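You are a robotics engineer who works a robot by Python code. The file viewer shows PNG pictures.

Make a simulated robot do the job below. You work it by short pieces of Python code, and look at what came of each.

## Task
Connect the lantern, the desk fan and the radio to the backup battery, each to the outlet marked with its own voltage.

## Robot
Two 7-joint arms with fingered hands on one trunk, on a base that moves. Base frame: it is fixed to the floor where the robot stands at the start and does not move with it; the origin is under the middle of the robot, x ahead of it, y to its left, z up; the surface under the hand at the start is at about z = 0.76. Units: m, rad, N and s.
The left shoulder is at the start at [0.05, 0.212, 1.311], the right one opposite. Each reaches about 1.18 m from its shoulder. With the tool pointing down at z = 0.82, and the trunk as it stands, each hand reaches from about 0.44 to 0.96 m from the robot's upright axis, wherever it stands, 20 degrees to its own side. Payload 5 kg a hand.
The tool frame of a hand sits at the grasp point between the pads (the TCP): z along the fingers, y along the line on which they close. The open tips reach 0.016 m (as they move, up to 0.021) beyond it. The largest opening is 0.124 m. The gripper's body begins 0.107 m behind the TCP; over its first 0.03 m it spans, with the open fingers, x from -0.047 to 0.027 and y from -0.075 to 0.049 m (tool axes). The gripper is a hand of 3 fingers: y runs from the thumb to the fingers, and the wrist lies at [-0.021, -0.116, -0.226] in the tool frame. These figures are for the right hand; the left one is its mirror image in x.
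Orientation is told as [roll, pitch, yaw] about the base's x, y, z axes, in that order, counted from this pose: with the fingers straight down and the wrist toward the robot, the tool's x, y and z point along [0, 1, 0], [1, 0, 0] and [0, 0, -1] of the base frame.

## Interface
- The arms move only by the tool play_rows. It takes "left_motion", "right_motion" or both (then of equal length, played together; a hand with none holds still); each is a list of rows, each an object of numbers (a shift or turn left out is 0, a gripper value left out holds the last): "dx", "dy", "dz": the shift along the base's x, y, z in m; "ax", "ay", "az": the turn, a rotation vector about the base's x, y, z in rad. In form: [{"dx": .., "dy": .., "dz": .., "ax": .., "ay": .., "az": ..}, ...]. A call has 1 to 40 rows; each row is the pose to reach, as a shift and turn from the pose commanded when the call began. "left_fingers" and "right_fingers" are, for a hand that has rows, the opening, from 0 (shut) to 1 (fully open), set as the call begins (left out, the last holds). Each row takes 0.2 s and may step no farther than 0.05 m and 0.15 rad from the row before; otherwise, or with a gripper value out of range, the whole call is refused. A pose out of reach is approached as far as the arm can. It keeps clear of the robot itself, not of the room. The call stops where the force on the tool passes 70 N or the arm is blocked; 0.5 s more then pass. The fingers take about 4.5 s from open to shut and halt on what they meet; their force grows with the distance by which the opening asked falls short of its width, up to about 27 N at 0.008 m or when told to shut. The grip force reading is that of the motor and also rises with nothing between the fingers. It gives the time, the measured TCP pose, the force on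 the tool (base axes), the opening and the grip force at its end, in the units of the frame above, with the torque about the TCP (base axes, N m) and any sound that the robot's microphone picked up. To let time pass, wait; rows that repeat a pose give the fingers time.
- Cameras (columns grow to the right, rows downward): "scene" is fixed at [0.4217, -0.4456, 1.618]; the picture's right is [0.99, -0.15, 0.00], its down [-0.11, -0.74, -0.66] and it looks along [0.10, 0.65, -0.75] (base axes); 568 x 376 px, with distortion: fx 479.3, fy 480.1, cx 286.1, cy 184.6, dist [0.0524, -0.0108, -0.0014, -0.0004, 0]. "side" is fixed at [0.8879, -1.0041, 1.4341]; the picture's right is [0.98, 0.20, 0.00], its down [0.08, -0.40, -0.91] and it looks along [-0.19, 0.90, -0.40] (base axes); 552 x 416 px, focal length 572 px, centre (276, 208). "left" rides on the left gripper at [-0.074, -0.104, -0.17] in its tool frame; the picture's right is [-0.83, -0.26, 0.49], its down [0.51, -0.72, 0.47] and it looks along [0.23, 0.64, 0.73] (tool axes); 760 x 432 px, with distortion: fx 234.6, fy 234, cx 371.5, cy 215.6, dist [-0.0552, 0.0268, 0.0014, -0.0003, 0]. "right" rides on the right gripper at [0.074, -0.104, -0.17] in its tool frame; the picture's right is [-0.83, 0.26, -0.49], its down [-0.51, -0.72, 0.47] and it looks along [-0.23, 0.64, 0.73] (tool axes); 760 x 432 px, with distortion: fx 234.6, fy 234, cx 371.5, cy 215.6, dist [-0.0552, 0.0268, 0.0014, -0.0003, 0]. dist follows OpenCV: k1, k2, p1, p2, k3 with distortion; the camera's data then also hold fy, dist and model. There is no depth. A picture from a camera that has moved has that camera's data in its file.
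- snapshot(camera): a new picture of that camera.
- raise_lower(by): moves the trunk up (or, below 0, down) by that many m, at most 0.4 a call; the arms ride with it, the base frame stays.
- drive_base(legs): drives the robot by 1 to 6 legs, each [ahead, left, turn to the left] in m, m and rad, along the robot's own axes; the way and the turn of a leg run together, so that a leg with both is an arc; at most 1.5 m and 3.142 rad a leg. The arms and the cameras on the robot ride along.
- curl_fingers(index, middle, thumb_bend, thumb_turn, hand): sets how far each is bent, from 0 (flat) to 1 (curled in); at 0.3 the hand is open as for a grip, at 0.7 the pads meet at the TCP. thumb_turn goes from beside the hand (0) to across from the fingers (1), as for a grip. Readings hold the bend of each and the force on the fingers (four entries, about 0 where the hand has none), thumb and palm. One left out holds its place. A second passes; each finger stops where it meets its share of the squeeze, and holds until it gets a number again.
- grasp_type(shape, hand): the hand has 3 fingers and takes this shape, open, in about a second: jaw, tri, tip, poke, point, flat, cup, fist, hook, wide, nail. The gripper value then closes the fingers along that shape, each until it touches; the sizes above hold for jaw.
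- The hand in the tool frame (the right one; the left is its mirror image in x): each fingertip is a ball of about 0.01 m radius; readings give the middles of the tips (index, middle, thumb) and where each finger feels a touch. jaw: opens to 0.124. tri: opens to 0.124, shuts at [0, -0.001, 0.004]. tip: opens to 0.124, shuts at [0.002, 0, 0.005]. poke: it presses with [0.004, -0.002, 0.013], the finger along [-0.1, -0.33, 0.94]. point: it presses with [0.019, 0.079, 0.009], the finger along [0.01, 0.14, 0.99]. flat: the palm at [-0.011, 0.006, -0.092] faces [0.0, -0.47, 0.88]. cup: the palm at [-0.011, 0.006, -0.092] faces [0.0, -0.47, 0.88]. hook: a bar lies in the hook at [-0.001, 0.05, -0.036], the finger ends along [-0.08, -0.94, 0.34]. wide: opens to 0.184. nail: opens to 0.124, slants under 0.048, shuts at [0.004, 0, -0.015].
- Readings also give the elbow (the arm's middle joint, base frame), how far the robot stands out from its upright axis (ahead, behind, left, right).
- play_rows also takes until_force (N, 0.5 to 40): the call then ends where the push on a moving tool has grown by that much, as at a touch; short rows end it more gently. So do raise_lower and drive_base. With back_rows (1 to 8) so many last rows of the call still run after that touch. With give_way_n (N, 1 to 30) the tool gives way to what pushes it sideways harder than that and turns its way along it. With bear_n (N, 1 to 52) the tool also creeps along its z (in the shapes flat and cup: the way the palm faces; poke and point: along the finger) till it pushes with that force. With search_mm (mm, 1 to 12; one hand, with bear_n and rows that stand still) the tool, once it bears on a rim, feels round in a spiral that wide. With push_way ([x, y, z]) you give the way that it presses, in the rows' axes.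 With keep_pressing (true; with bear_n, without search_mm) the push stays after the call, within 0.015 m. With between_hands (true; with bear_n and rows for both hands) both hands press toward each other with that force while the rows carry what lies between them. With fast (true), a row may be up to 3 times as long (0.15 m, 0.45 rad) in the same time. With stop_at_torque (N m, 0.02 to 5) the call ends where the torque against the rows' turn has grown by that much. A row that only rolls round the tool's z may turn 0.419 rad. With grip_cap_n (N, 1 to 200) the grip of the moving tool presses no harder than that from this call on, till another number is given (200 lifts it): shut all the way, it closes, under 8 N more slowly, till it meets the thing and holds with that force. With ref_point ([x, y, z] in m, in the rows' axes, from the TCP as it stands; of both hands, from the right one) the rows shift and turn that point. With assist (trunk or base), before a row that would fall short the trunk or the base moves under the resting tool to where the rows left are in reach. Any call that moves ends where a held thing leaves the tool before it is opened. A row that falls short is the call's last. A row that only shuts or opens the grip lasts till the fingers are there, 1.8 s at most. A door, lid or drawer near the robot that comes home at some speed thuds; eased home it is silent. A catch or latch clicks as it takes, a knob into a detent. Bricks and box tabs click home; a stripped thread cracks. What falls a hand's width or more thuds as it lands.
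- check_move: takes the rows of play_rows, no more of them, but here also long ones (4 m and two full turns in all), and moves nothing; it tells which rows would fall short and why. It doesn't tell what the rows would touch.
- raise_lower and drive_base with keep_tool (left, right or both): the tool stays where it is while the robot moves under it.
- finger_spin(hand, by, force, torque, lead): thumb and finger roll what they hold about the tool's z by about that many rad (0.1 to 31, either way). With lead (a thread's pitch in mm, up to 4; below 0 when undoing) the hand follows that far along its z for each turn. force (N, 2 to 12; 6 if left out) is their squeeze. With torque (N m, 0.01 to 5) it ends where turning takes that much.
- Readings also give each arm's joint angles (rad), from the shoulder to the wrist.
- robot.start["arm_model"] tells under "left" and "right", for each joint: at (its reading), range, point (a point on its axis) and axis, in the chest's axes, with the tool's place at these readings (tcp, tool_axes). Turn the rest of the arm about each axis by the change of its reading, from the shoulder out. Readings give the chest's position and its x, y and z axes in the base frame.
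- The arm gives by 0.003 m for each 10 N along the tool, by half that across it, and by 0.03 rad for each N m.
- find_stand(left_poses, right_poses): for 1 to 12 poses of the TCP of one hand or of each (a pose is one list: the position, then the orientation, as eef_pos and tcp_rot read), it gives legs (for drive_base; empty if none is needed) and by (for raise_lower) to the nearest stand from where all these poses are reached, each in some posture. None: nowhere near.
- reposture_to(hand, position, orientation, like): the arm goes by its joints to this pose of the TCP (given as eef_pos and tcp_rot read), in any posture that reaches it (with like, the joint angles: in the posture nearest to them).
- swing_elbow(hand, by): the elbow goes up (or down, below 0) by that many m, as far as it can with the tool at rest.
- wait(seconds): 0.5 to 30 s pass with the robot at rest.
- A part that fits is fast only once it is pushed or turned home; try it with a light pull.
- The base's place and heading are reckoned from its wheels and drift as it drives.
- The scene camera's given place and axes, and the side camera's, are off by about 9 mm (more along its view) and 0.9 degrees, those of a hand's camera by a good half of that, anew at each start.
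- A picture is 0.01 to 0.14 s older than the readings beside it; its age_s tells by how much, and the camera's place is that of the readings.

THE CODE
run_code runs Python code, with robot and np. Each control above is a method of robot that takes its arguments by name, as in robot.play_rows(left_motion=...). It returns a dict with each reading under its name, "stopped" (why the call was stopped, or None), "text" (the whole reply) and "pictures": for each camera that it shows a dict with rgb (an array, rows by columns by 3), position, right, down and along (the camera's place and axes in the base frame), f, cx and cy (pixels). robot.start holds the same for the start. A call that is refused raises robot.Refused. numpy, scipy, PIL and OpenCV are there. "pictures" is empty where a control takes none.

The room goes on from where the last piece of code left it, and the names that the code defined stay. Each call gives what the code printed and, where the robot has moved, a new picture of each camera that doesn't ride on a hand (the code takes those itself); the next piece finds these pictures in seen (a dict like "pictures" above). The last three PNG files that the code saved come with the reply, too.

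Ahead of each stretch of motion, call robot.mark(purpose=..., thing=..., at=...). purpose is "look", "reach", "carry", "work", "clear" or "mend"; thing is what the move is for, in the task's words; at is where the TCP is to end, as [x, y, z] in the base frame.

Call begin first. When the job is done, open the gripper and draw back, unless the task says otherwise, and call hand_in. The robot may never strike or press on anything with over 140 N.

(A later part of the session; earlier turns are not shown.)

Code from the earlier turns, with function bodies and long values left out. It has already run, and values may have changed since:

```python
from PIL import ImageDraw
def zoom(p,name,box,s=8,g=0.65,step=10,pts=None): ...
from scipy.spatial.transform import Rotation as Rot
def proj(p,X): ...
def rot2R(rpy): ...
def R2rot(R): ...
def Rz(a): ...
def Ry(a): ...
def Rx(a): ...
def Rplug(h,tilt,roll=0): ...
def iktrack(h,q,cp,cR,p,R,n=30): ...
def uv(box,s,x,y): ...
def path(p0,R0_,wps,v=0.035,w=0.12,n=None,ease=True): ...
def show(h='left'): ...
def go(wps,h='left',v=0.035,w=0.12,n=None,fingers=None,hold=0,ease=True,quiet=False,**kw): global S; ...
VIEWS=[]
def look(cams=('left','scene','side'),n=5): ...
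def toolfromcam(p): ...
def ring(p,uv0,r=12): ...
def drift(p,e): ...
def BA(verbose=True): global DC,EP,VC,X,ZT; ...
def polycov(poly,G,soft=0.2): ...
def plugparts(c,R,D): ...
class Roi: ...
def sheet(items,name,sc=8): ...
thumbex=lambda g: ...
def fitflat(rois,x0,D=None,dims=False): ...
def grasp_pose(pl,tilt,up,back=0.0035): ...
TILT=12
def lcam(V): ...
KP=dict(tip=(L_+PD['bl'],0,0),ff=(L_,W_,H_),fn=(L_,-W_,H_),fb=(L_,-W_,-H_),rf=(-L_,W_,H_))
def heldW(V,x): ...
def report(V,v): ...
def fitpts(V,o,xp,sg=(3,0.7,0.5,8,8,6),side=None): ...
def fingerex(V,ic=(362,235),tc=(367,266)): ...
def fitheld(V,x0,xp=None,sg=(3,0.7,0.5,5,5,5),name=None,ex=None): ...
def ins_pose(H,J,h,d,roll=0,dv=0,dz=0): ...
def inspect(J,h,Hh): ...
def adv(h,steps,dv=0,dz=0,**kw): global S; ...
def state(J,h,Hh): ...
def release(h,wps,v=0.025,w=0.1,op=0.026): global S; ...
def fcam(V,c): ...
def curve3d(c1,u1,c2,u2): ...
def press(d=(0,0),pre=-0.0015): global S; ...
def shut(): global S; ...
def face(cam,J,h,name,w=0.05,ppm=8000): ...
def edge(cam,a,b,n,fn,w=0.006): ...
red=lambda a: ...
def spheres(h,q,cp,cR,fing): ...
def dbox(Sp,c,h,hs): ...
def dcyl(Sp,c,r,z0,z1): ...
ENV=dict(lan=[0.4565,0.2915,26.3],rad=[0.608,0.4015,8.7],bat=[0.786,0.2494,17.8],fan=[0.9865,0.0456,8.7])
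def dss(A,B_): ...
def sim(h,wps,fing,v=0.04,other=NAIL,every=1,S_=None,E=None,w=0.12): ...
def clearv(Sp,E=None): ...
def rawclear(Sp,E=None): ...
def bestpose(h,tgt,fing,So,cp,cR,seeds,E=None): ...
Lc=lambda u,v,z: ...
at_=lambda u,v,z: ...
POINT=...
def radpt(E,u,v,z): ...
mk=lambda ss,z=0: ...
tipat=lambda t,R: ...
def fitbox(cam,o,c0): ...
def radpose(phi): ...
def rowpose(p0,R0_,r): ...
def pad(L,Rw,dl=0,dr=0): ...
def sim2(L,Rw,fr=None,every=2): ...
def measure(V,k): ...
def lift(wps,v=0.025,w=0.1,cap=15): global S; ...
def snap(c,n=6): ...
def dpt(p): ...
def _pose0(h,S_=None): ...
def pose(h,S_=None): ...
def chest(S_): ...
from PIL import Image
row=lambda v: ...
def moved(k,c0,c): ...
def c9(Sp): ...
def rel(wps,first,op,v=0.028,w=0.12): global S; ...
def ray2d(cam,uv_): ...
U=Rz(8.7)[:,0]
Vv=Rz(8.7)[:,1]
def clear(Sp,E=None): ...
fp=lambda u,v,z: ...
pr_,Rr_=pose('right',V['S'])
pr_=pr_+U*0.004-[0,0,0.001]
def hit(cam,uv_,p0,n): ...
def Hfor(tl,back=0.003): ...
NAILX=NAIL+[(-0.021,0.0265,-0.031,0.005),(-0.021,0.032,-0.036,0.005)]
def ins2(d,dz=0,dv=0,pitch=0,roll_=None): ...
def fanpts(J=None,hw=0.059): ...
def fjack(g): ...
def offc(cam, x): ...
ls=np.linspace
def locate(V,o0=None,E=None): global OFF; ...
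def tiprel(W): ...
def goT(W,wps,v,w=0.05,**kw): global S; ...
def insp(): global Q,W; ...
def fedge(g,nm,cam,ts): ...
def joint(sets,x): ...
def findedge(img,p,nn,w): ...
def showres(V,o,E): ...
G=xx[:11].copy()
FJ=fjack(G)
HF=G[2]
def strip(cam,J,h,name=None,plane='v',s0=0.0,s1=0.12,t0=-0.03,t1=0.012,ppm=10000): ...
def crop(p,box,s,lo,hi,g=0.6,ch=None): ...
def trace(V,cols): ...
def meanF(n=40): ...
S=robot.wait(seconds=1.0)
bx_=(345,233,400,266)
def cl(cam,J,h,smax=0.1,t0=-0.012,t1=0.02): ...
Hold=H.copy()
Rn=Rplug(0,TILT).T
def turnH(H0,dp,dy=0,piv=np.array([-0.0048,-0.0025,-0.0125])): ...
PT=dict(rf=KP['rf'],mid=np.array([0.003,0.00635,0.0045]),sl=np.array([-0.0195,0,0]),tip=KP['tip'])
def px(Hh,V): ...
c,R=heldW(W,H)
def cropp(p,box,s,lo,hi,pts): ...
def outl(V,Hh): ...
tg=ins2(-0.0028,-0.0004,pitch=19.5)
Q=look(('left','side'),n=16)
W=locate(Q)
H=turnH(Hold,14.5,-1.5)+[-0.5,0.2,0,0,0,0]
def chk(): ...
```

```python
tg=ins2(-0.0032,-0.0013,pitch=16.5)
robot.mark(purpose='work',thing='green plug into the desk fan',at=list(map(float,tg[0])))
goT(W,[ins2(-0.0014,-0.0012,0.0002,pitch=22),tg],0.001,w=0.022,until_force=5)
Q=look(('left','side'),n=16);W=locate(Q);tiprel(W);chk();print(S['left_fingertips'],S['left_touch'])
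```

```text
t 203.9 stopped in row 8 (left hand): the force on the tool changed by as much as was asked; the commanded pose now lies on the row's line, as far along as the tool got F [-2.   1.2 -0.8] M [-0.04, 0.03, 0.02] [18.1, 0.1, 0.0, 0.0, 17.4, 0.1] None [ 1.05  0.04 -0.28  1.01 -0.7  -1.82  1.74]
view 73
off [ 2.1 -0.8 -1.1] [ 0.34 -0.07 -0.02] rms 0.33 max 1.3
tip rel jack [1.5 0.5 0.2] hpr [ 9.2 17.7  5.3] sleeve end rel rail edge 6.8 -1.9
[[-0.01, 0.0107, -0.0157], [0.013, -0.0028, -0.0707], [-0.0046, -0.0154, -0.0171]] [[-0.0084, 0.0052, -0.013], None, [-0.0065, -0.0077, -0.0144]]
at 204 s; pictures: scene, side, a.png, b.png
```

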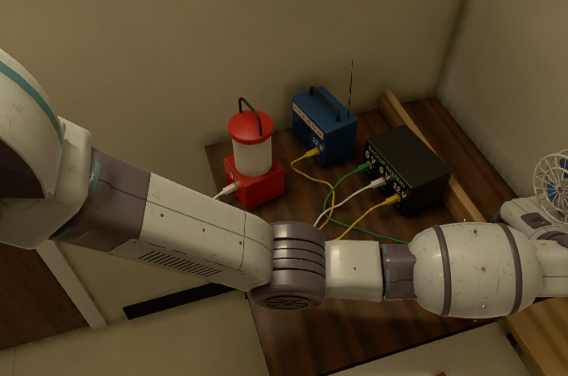

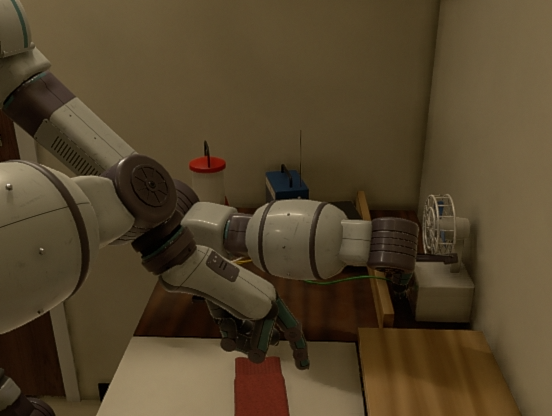

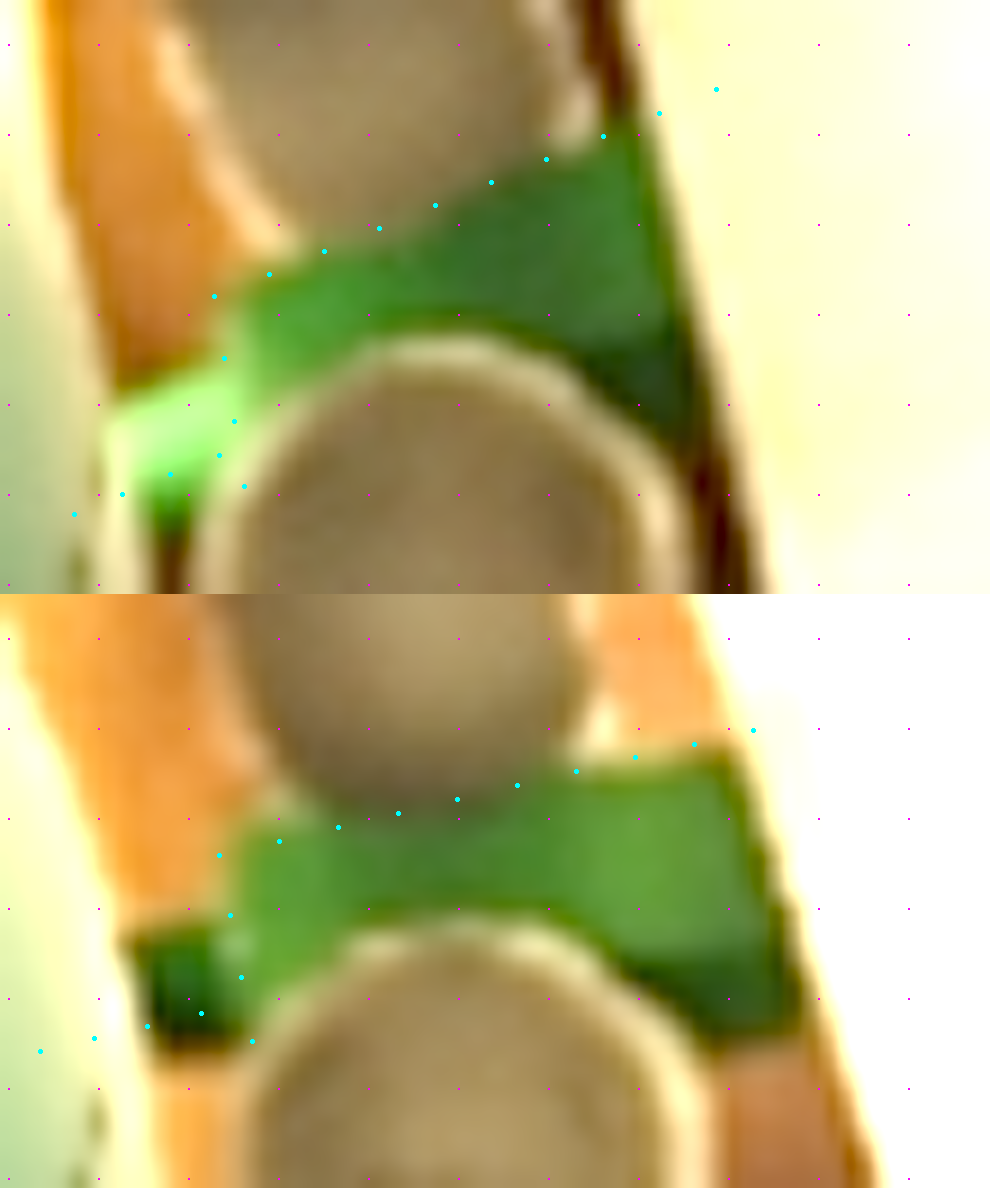

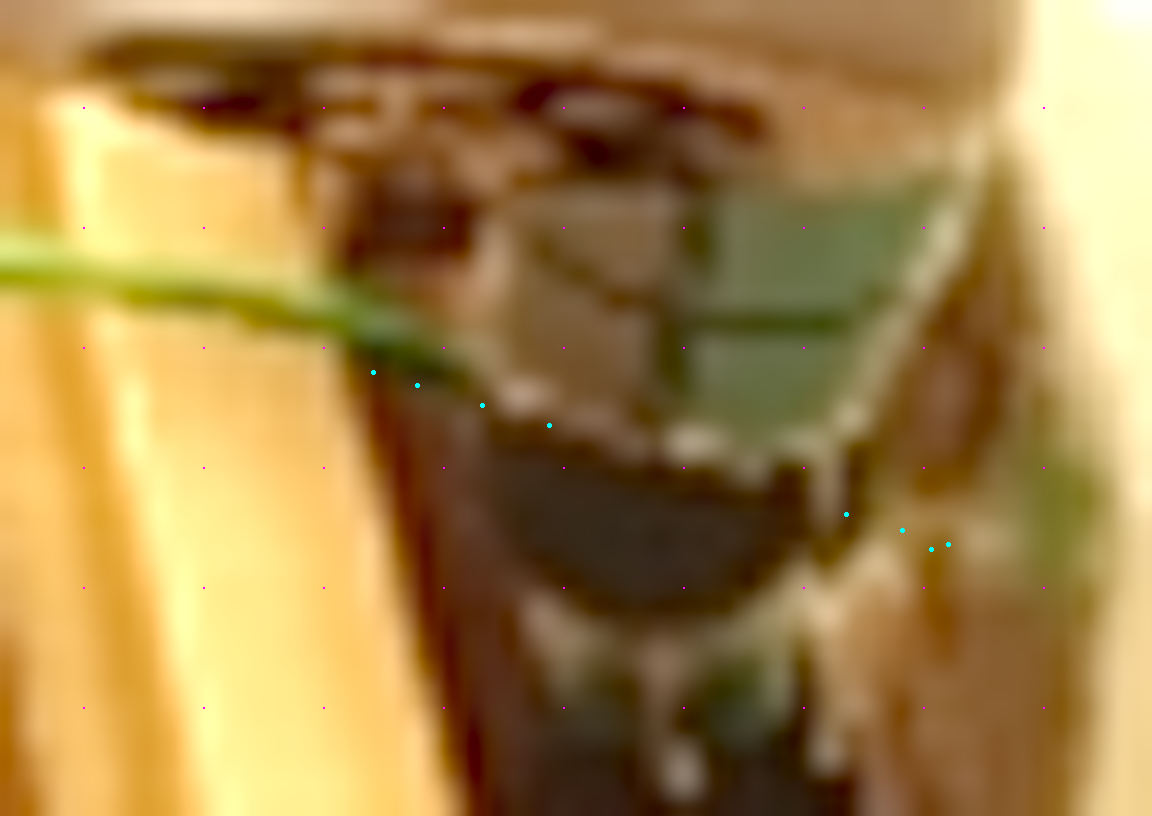

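```python
def pedges(V,x,spec):
    c,R=heldW(V,x);cam=lcam(V);out={}
    r=0.0012
    for k,(a0,a1,n_) in spec.items():
        ax=ls(a0,a1,n_)
        if k in('far','near'):
            sg=1 if k=='far' else -1;base=np.array([0,sg*(0.00635-r),sg*(0.0045-r)]);rr=np.full(n_,r);o=base
        elif k in('s+','s-'):
            sg=1 if k=='s+' else -1;base=np.zeros(3);rr=0.0036+(ax+0.01375)*0.12;o=np.array([0,sg,sg*.5])
        elif k in('b+','b-'):
            sg=1 if k=='b+' else -1;base=np.zeros(3);rr=np.full(n_,0.0023);o=np.array([0,sg,sg*.5])
        P=c+np.outer(ax,R[:,0])+R@base;n=np.cross(R[:,0],P[0]-cam['position']);n/=np.linalg.norm(n);n*=np.sign(n@R@o)
        P=P+np.outer(rr,n);p=proj(cam,P);nn=proj(cam,P+n*1e-4)-p;nn/=np.linalg.norm(nn,axis=1)[:,None];out[k]=(p,nn)
    return out
allspec={'far':(-0.012,0.012,9),'near':(0.004,0.012,4),'s+':(-0.016,-0.02,3),'s-':(-0.016,-0.02,3)}
def ov(V,x): 
    c,R=heldW(V,x);return np.vstack([a[0] for a in pedges(V,x,allspec).values()]+[proj(lcam(V),[c+R@[a,-0.006,0.0042] for a in(0.004,0.008,0.012)]+[c+R@[-0.0135,a,0.0042] for a in(0.004,0,-0.003)]+[c+R@[0.0135,a,0.0042] for a in(0.004,0,-0.004)])])
H=turnH(Hold,21,-1.5)+[-1.0,0.4,0,0,0,0];tiprel(W)
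bx_=(345,233,400,266)
Image.fromarray(np.vstack([cropp(VIEWS[65]['left'],bx_,20,0,110,ov(VIEWS[65],Hold)),cropp(Q['left'],bx_,20,0,75,ov(Q,H))])).save('a.png')
c,R=heldW(W,H)
Image.fromarray(cropp(Q['side'],(372,266,420,300),24,0,70,proj(fcam(Q,'side'),[c+R@[a,0,0] for a in(0.02325,0.019,0.01375,-0.01375,-0.02,-0.026,-0.03)]+[FJ]))).save('b.png')
```

```text
tip rel jack [ 0.7  1.4 -2.5] hpr [11.  24.   5.5] sleeve end rel rail edge 7.9 0.4
at 204 s; pictures: a.png, b.png
```

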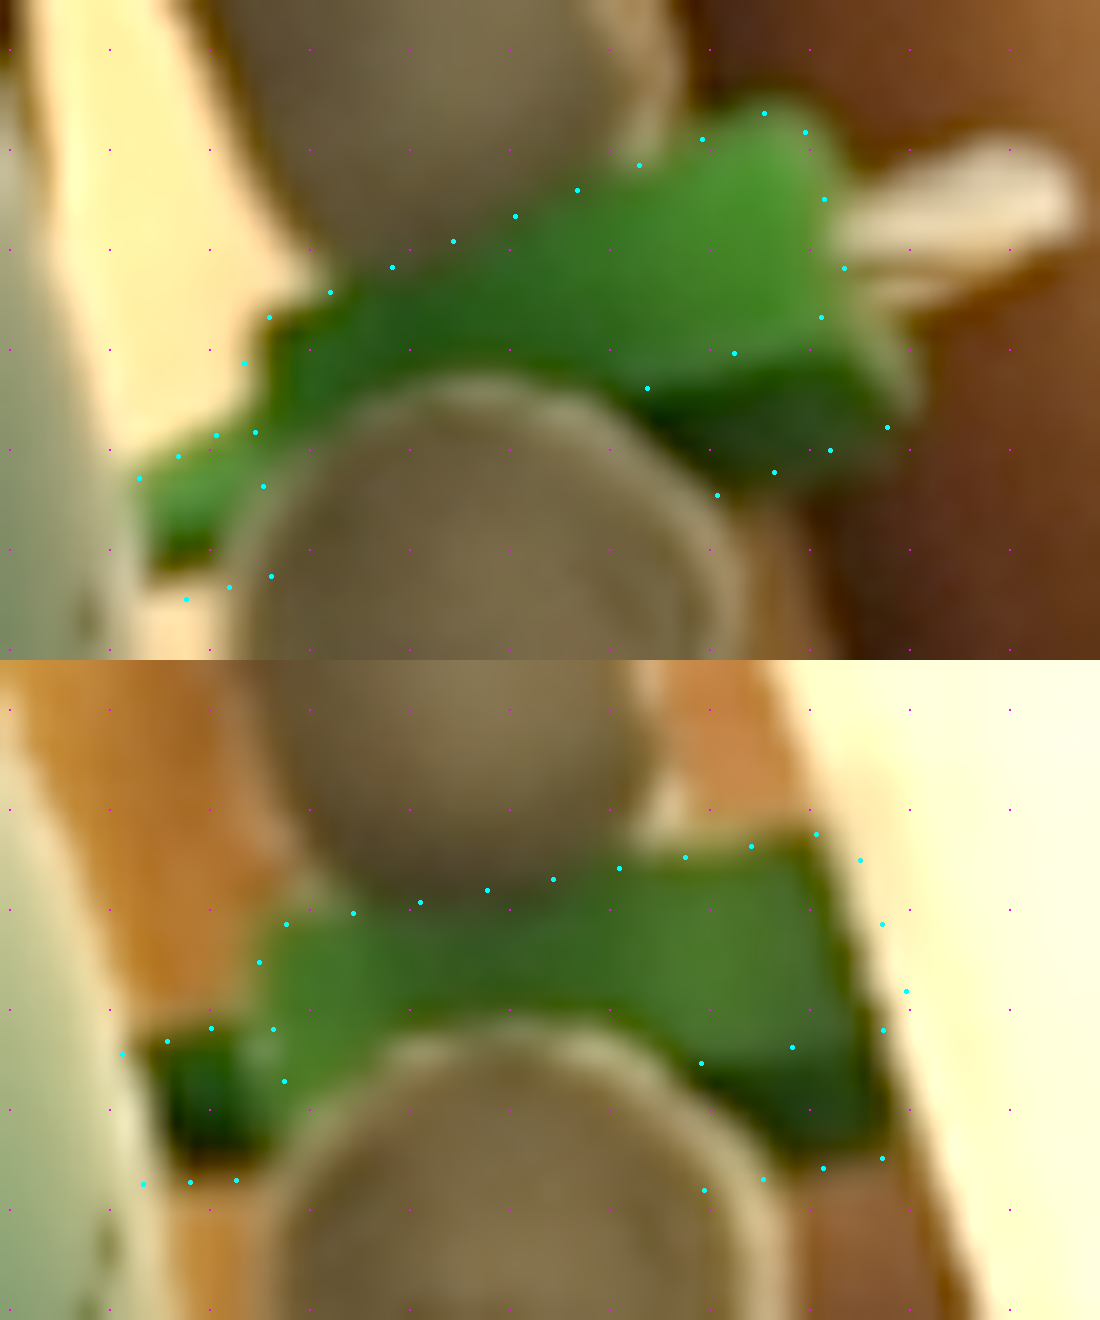

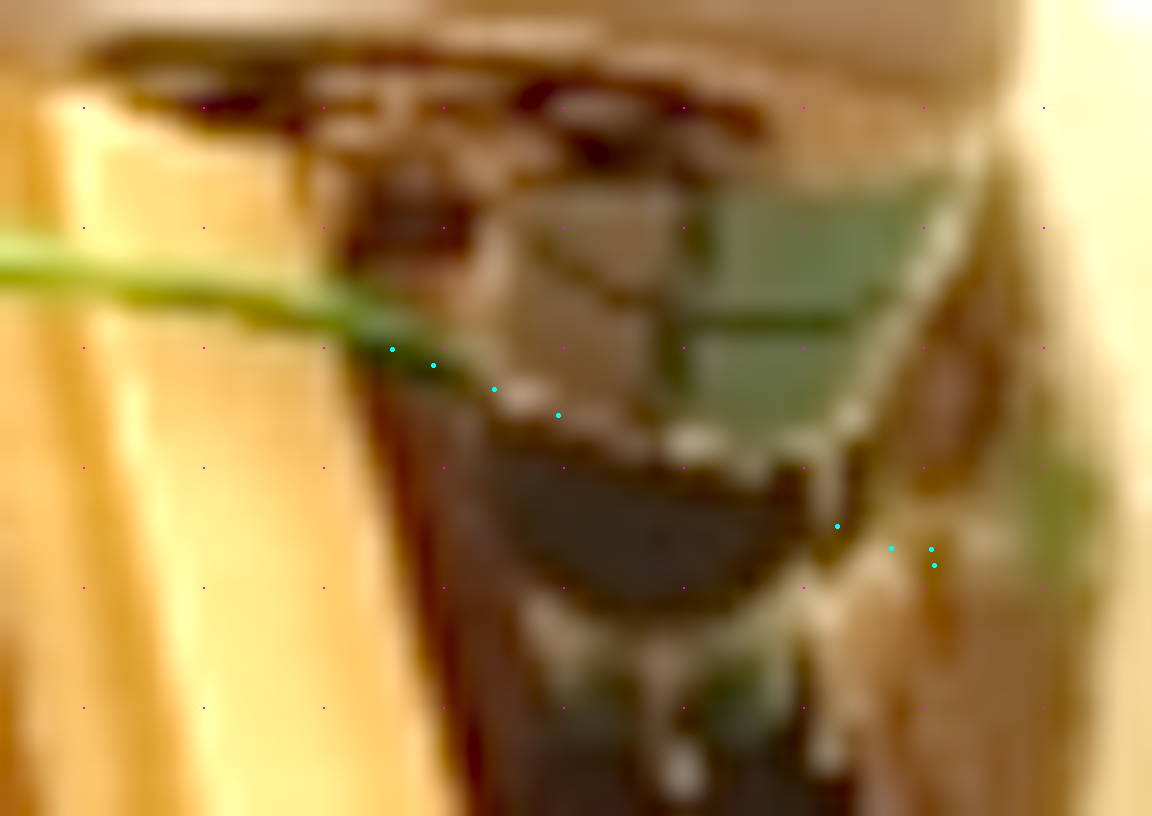

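```python
V=VIEWS[63];cs=fcam(V,'side');vc=G[1]/1e3
zoom(V['side'],'a.png',(405,185,485,280),12)
for nm,u_ in dict(ftop=(431.1,194.4),btop=(446.4,193.6),fbot=(430.9,260.3),bbot=(444.5,260.8),hub=(428.5,228),mot=(468.5,228),mottop=(460,216.5)).items():
    P=hit(cs,u_,fp(1,vc,0.9),Vv);print(nm,round(P@U,4),round(P[2],4))
for nm,u_ in dict(fnear=(437.8,228),bnear=(454.2,228)).items():
    P=hit(cs,u_,fp(1,vc-0.06,0.9),Vv);print(nm,round(P@U,4),round(P[2],4))
V=VIEWS[56];cs=fcam(V,'side')
for nm,u_,x_ in(('iPIP',(395.5,243.3),0.008),('iDIP',(397,257),0.008),('shell',(395,222),-0.01),('shell2',(386,209),-0.01),('MCP',(388.5,227),-0.02)):
    print(nm,np.round(Rr_.T@(hit(cs,u_,pr_+Rr_@[x_,0,0],Rr_[:,0])-pr_),4))
zoom(VIEWS[63]['scene'],'b.png',(488,140,568,280),8)
```

```text
ftop 0.9781 1.0118
btop 1.007 1.014
fbot 0.9931 0.8673
bbot 1.0204 0.8668
hub 0.9807 0.9399
mot 1.0585 0.9415
mottop 1.0389 0.9661
fnear 0.9831 0.9691
bnear 1.0131 0.9697
iPIP [ 0.008   0.0658 -0.0477]
iDIP [ 0.008   0.0755 -0.0177]
shell [-0.01    0.0491 -0.1014]
shell2 [-0.01    0.0261 -0.126 ]
MCP [-0.02    0.036  -0.0939]
at 204 s; pictures: a.png, b.png
```

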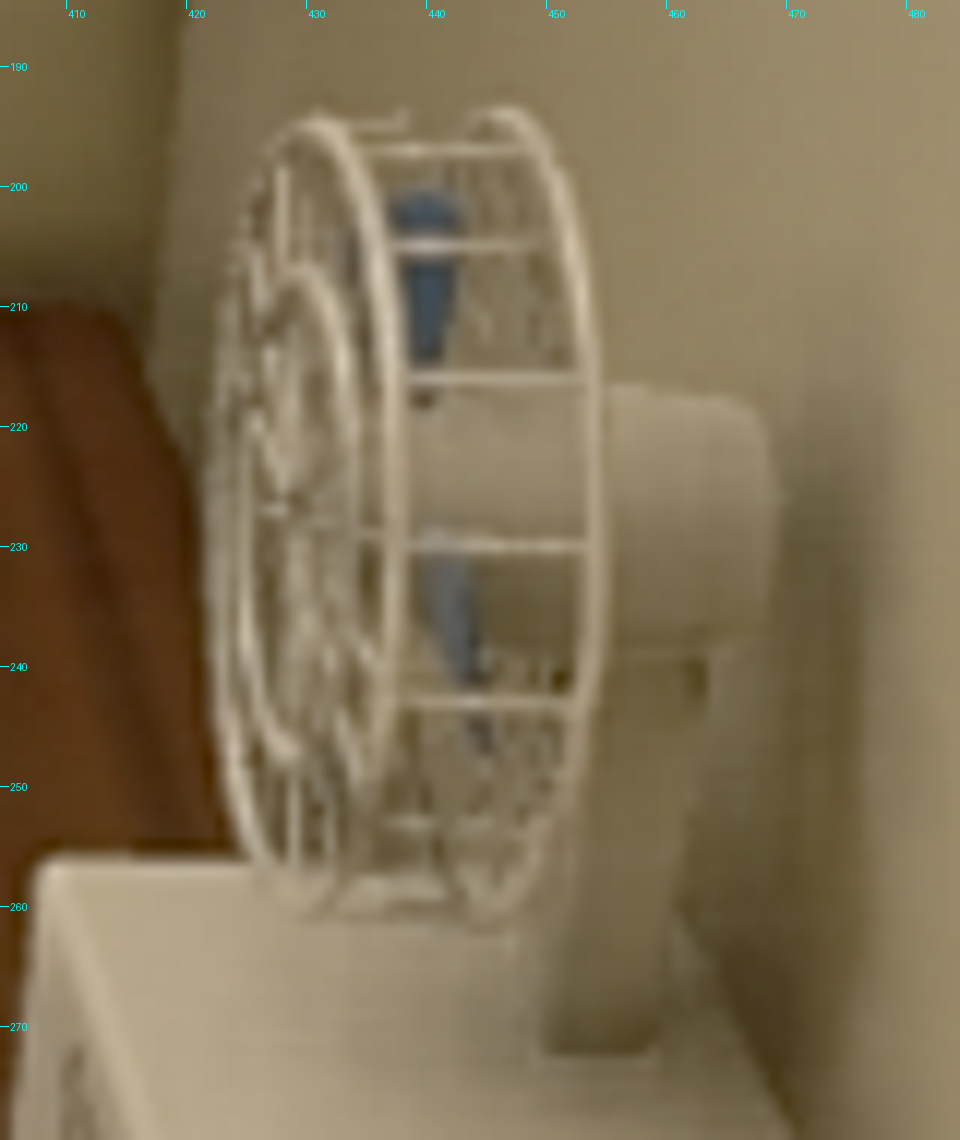

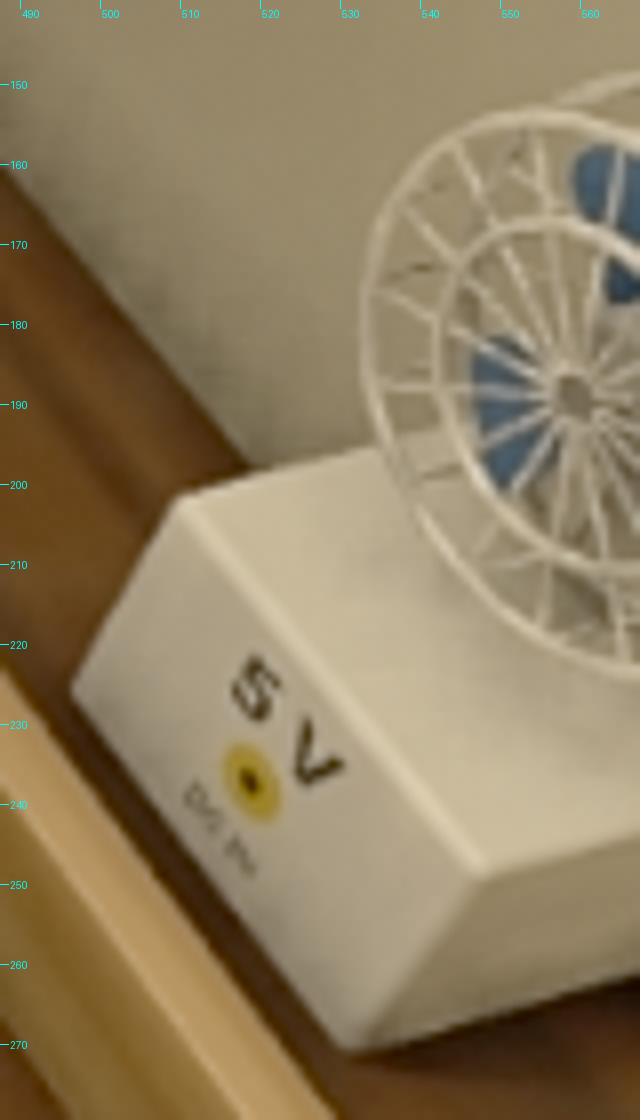

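```python
ENV['fan']=list((FJ+U*0.0545)[:2])+[HF]
def JAW(op):
    y=op/2+0.01;t=(y-0.01)/0.061;o=[(0.011,-0.03,-0.105,0.019),(0.006,-0.038-0.018*t,-0.07,0.016),(0.003,-0.036-0.034*t,-0.04,0.012),(0.001,-0.024-0.048*t,-0.012,0.011),(0,-y,0.004,0.01)]
    for x_ in(0.009,-0.016): o+=[(x_,0.038+0.013*t,-0.068,0.011),(x_,0.04+0.026*t,-0.039-0.008*t,0.011),(x_,0.024+0.05*t,-0.009-0.005*t,0.011),(x_,y,0.006,0.01)]
    return o
roll=5
wait_=ins2(0.022,0.038,pitch=0)
wl=[ins2(0.004,0.004,pitch=23,roll_=15),ins2(0.012,0.026,pitch=14,roll_=11),wait_]
sim('left',wl,NAILX,other=POINT,v=0.01,w=0.07)
RF=rot2R(np.radians([15,-8,8.8]))
GF=fp(0.9997,vc+0.001,0.987)-RF@[0,0,0.005]
pre=GF-U*0.006+[0,0,0.05]
wr=[(np.array([0.80,-0.33,1.07]),rot2R(np.radians([8,-3,5]))),(np.array([0.94,-0.08,1.11]),RF),(pre,RF)]
S2=dict(S);cp,cR=chest(S);S2['left_joint angles']=iktrack('left',S['left_joint angles'],cp,cR,*wait_)[0]
sim('right',wr+[(GF,RF)],JAW(0.06),other=NAILX,S_=S2,v=0.035)
qr=iktrack('right',S['right_joint angles'],cp,cR,GF+[0,0,0.035],RF)[0];ql=iktrack('left',S['left_joint angles'],cp,cR,*ins2(-0.0095,0.035))[0]
print(np.round(ql,2),np.round(qr,2),dss(spheres('left',ql,cp,cR,NAILX),spheres('right',qr,cp,cR,JAW(0.033))),clear(spheres('left',ql,cp,cR,NAILX)))
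```

```text
0 [0.93  0.043 0.803] [ 1.03  0.03 -0.23  1.05 -0.75 -1.79  1.71] e 0.000 elb [ 0.46 -0.06  0.96] {'fan': (0.0168, 20), 'cage': (0.0326, 11), 'tab': (0.0422, 15), 'rail': (0.0075, 15)} arm (0.233, (28, 14))
1 [0.927 0.042 0.809] [ 1.    0.02 -0.2   1.11 -0.77 -1.77  1.7 ] e 0.000 elb [ 0.46 -0.06  0.95] {'fan': (0.0203, 20), 'cage': (0.0387, 11), 'tab': (0.0487, 15), 'rail': (0.0046, 15)} arm (0.231, (28, 14))
2 [0.924 0.041 0.816] [ 0.97  0.01 -0.18  1.18 -0.78 -1.76  1.73] e 0.000 elb [ 0.44 -0.07  0.94] {'fan': (0.025, 20), 'cage': (0.0473, 19), 'rail': (0.0056, 15)} arm (0.232, (28, 14))
3 [0.921 0.041 0.821] [ 0.94  0.01 -0.17  1.24 -0.78 -1.74  1.76] e 0.000 elb [ 0.43 -0.06  0.93] {'fan': (0.0294, 20), 'rail': (0.0087, 15)} arm (0.233, (28, 14))
4 [0.919 0.04  0.823] [ 0.91  0.02 -0.17  1.29 -0.77 -1.72  1.79] e 0.000 elb [ 0.42 -0.06  0.93] {'fan': (0.0332, 20), 'rail': (0.0101, 16)} arm (0.235, (28, 14))
5 [0.917 0.039 0.825] [ 0.88  0.02 -0.16  1.34 -0.77 -1.69  1.83] e 0.000 elb [ 0.41 -0.06  0.92] {'fan': (0.0368, 20), 'rail': (0.011, 16)} arm (0.236, (28, 2))
6 [0.915 0.039 0.826] [ 0.85  0.02 -0.15  1.38 -0.76 -1.66  1.87] e 0.000 elb [ 0.4  -0.06  0.91] {'fan': (0.0401, 20), 'rail': (0.012, 16)} arm (0.236, (28, 2))
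7 [0.914 0.038 0.826] [ 0.82  0.02 -0.15  1.41 -0.76 -1.63  1.9 ] e 0.000 elb [ 0.39 -0.06  0.9 ] {'fan': (0.0422, 21), 'rail': (0.0125, 16)} arm (0.237, (28, 2))
8 [0.914 0.038 0.826] [ 0.81  0.02 -0.15  1.42 -0.76 -1.61  1.92] e 0.000 elb [ 0.38 -0.06  0.9 ] {'fan': (0.0431, 21), 'rail': (0.0127, 16)} arm (0.238, (28, 2))
9 every row is in reach
0 [ 0.731 -0.437  0.97 ] [ 1.67  0.99 -1.56  2.19 -2.42  1.28 -1.82] e 0.000 elb [ 0.44 -0.87  1.24] {} arm (0.241, (2, 28))
1 [ 0.742 -0.42   0.993] [ 1.7   0.96 -1.54  2.18 -2.38  1.27 -1.83] e 0.000 elb [ 0.45 -0.86  1.25] {} arm (0.228, (19, 0))
2 [ 0.756 -0.399  1.019] [ 1.72  0.92 -1.51  2.15 -2.34  1.27 -1.83] e 0.000 elb [ 0.46 -0.85  1.25] {} arm (0.207, (20, 0))
3 [ 0.771 -0.376  1.042] [ 1.75  0.88 -1.49  2.12 -2.3   1.27 -1.84] e 0.000 elb [ 0.48 -0.84  1.26] {} arm (0.185, (20, 0))
4 [ 0.786 -0.352  1.06 ] [ 1.77  0.84 -1.47  2.08 -2.28  1.26 -1.84] e 0.000 elb [ 0.5  -0.82  1.26] {} arm (0.165, (20, 0))
5 [ 0.802 -0.327  1.071] [ 1.78  0.79 -1.46  2.04 -2.27  1.25 -1.84] e 0.000 elb [ 0.51 -0.8   1.26] {} arm (0.145, (20, 0))
6 [ 0.818 -0.301  1.079] [ 1.78  0.73 -1.45  1.99 -2.27  1.24 -1.84] e 0.000 elb [ 0.53 -0.78  1.26] {} arm (0.126, (20, 0))
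7 [ 0.835 -0.272  1.086] [ 1.78  0.67 -1.45  1.93 -2.28  1.22 -1.84] e 0.000 elb [ 0.54 -0.76  1.26] {} arm (0.11, (20, 0))
8 [ 0.852 -0.242  1.093] [ 1.79  0.61 -1.44  1.87 -2.28  1.2  -1.84] e 0.000 elb [ 0.56 -0.73  1.26] {} arm (0.089, (16, 0))
9 [ 0.87  -0.211  1.098] [ 1.79  0.55 -1.44  1.8  -2.29  1.18 -1.85] e 0.000 elb [ 0.57 -0.71  1.26] {} arm (0.068, (16, 0))
10 [ 0.888 -0.18   1.103] [ 1.79  0.49 -1.43  1.73 -2.29  1.16 -1.86] e 0.000 elb [ 0.59 -0.68  1.26] {} arm (0.055, (16, 0))
11 [ 0.905 -0.148  1.107] [ 1.8   0.42 -1.43  1.65 -2.29  1.13 -1.87] e 0.000 elb [ 0.6  -0.65  1.26] {} arm (0.05, (16, 0))
12 [ 0.921 -0.117  1.109] [ 1.8   0.35 -1.43  1.57 -2.3   1.11 -1.88] e 0.000 elb [ 0.61 -0.62  1.26] {} arm (0.054, (16, 0))
13 [ 0.936 -0.087  1.11 ] [ 1.81  0.28 -1.43  1.48 -2.29  1.09 -1.9 ] e 0.000 elb [ 0.61 -0.59  1.27] {} arm (0.056, (16, 2))
14 [ 0.951 -0.056  1.107] [ 1.81  0.21 -1.43  1.38 -2.29  1.07 -1.91] e 0.000 elb [ 0.62 -0.55  1.27] {} arm (0.056, (16, 2))
15 [ 0.966 -0.019  1.096] [ 1.8   0.12 -1.44  1.26 -2.3   1.04 -1.93] e 0.000 elb [ 0.62 -0.51  1.26] {} arm (0.066, (16, 2))
16 [0.98  0.016 1.079] [ 1.79  0.03 -1.45  1.13 -2.3   1.   -1.96] e 0.000 elb [ 0.62 -0.46  1.26] {'wallB': (0.0405, 23)} arm (0.084, (16, 2))
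17 [0.992 0.041 1.058] [ 1.78 -0.04 -1.46  1.01 -2.31  0.95 -1.98] e 0.000 elb [ 0.62 -0.43  1.25] {'cage': (0.0395, 24), 'wallB': (0.0256, 23)} arm (0.099, (15, 2))
18 [0.999 0.048 1.035] [ 1.75 -0.07 -1.47  0.95 -2.31  0.92 -2.  ] e 0.000 elb [ 0.61 -0.41  1.24] {'cage': (0.019, 24), 'wallB': (0.0175, 23)} arm (0.099, (14, 2))
19 [1.002 0.048 1.007] [ 1.73 -0.09 -1.48  0.91 -2.33  0.88 -2.  ] e 0.000 elb [ 0.61 -0.41  1.22] {'cage': (0.0063, 20), 'wallB': (0.014, 23)} arm (0.084, (26, 0))
20 [1.003 0.049 0.992] [ 1.71 -0.09 -1.49  0.89 -2.34  0.86 -2.  ] e 0.000 elb [ 0.61 -0.4   1.22] {'cage': (0.0067, 20), 'wallB': (0.0129, 23)} arm (0.071, (26, 0))
21 every row is in reach
[ 0.88  0.05 -0.18  1.31 -0.71 -1.6   1.97] [ 1.73 -0.09 -1.45  0.92 -2.33  0.91 -2.02] (0.092, (2, 14)) {'fan': (0.0116, 21), 'cage': (0.0391, 20), 'rail': (0.019, 25)}
at 204 s; pictures: scene, side
```

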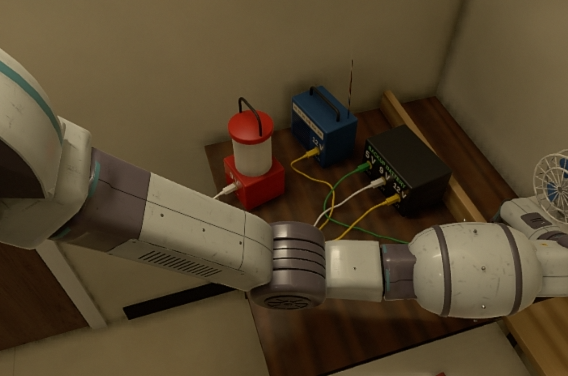

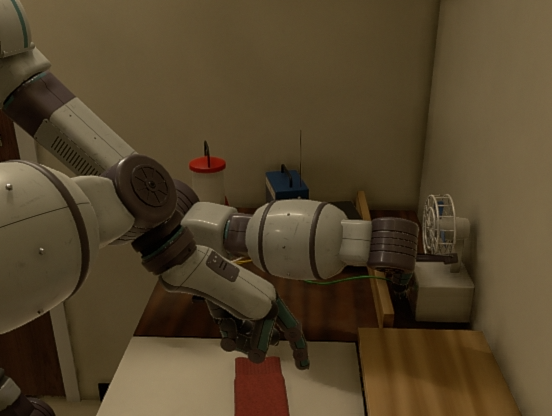

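```python
wl=[ins2(0.003,0.005,pitch=23.5,roll_=15),ins2(0.010,0.027,pitch=15,roll_=11),wait_]
robot.mark(purpose='mend',thing='green plug for the desk fan',at=list(map(float,wait_[0])))
goT(W,wl,0.008,w=0.07)
Q=inspect(FJ,HF,H)
zoom(Q['left'],'c.png',(300,100,640,400),3)
```

```text
t 206.2 None F [ 0.1 -0.  -0.3] M [-0.01, 0.02, 0.0] [18.0, 0.0, 0.0, 0.1, 18.2, 0.0] None [ 0.82  0.07 -0.21  1.44 -0.7  -1.65  1.96]
view 74
tip rel jack (along,left,up) mm [-22.6  -0.8  38.4]
at 206 s; pictures: scene, side, a.png, b.png, c.png
```

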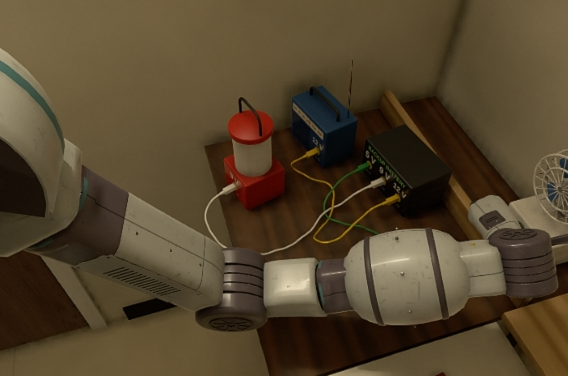

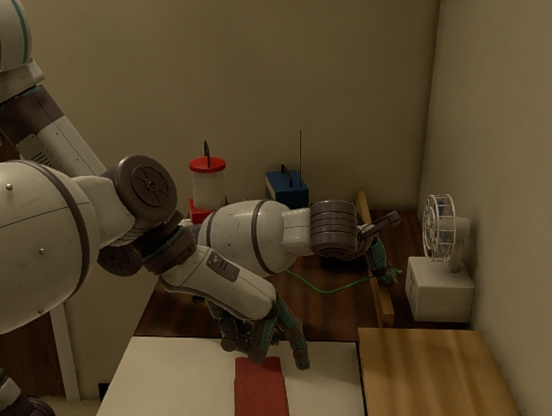

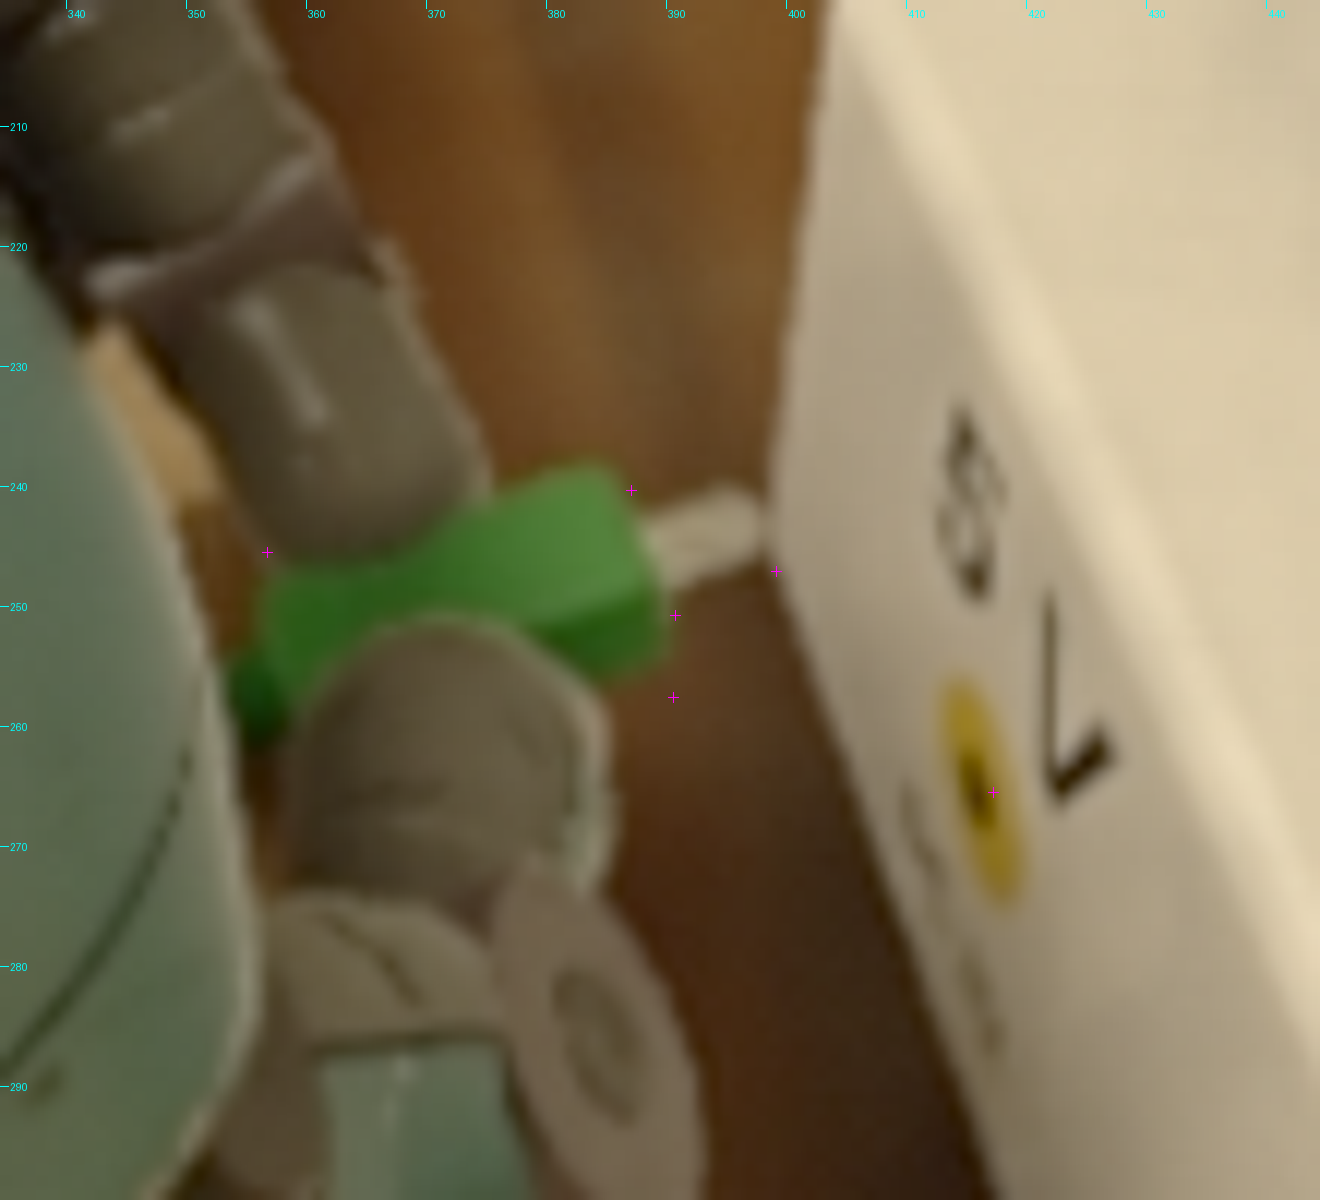

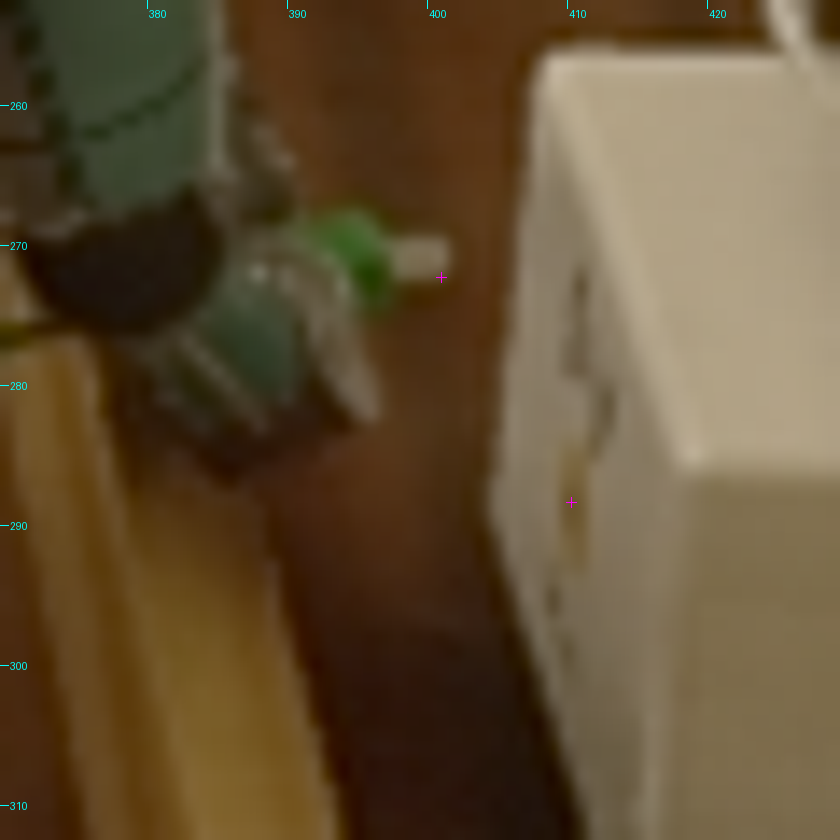

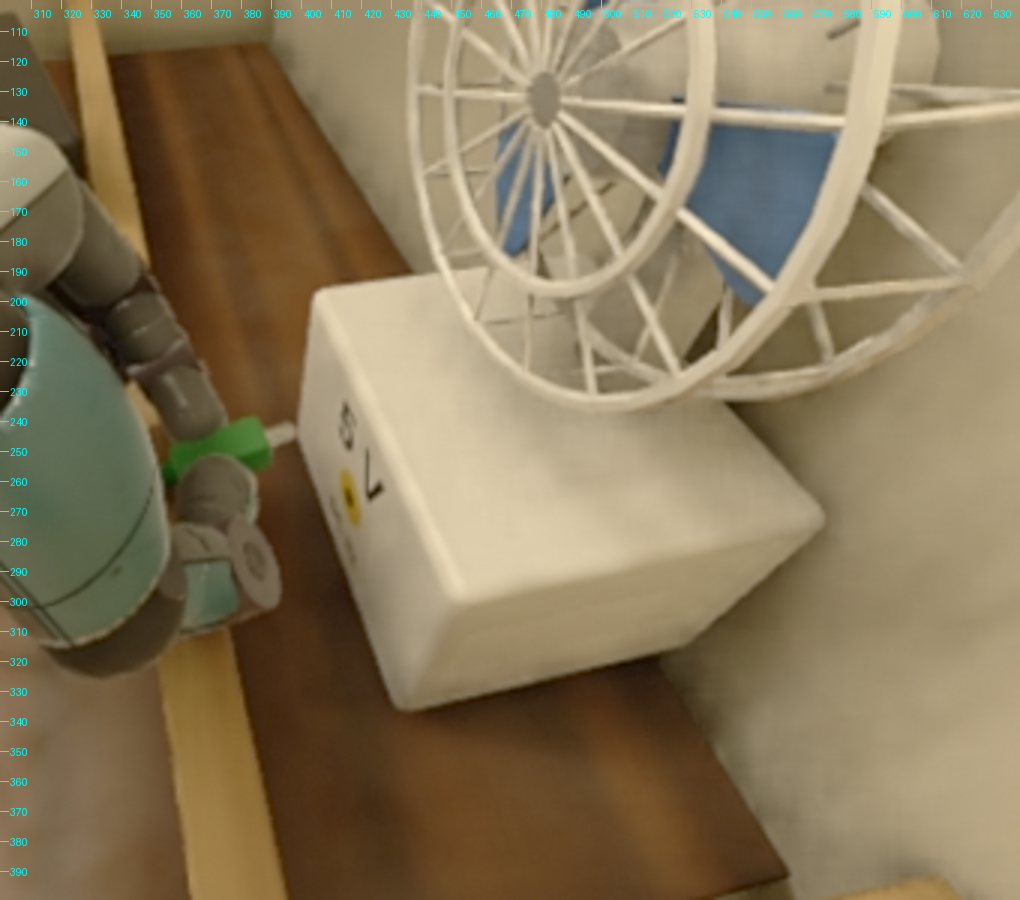

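```python
print(S['left_fingertips'],S['left_touch'],S['left_opening'])
robot.mark(purpose='reach',thing='desk fan',at=list(map(float,GF)))
S=robot.grasp_type(shape='jaw',hand='right');print(S['stopped'])
go(wr,h='right',v=0.035,w=0.1,fingers=0.062/0.124)
Q=look(('left','side','right','scene'))
pr,Rr=pose('right');tips=[pr+Rr@np.array(t) for t in S['right_fingertips']];print([np.round([t@U,t@Vv,t[2]],4) for t in tips])
cage=[fp(u_,vc+0.066*np.sin(a),0.94+0.066*np.cos(a)) for u_ in(0.9856,1.0137) for a in ls(-1.5,1.5,7)]
zoom(Q['side'],'a.png',(370,110,490,240),8,pts=proj(fcam(Q,'side'),tips+cage))
zoom(Q['right'],'b.png',(220,130,520,400),4,pts=proj(Q['right'],tips+cage))
```

```text
[[-0.0059, 0.0109, -0.0146], [0.013, -0.0028, -0.0707], [-0.0062, -0.0159, -0.0165]] [[-0.0054, 0.0048, -0.0145], None, [-0.0054, -0.008, -0.0134]] 0.0057
None
t 211.7 stop None pos [0.9945 0.0463 1.0426] rot [ 0.262 -0.138  0.155] F [-2.3, -0.4, 0.5] M [0.02, -0.13, -0.08] open 0.0617 grip 0.1 [0.0, 2.6, 0.1, 0.0, 0.0, 0.1]
   tips [[0.008, 0.0406, 0.0048], [-0.0142, 0.0397, 0.0047], [0.0002, -0.0422, 0.0038]] q [ 1.792 -0.07  -1.532  0.958 -2.264  0.897 -1.967] elbow [ 0.6143 -0.4168  1.2543]
    left_touch : [[-0.0049, 0.0047, -0.0121], None, [-0.0042, -0.0094, -0.0129]]
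    right_touch : [None, [-0.0166, 0.0781, -0.041], None]
    right joints allow a turn about the tool's z of : [0.873, -0.524]
    stops so far : 1
view 75
[array([ 1.0316, -0.094 ,  1.0456]), array([ 1.0316, -0.1155,  1.0399]), array([ 0.9498, -0.1021,  1.0332])]
at 212 s; pictures: scene, side, a.png, b.png
```

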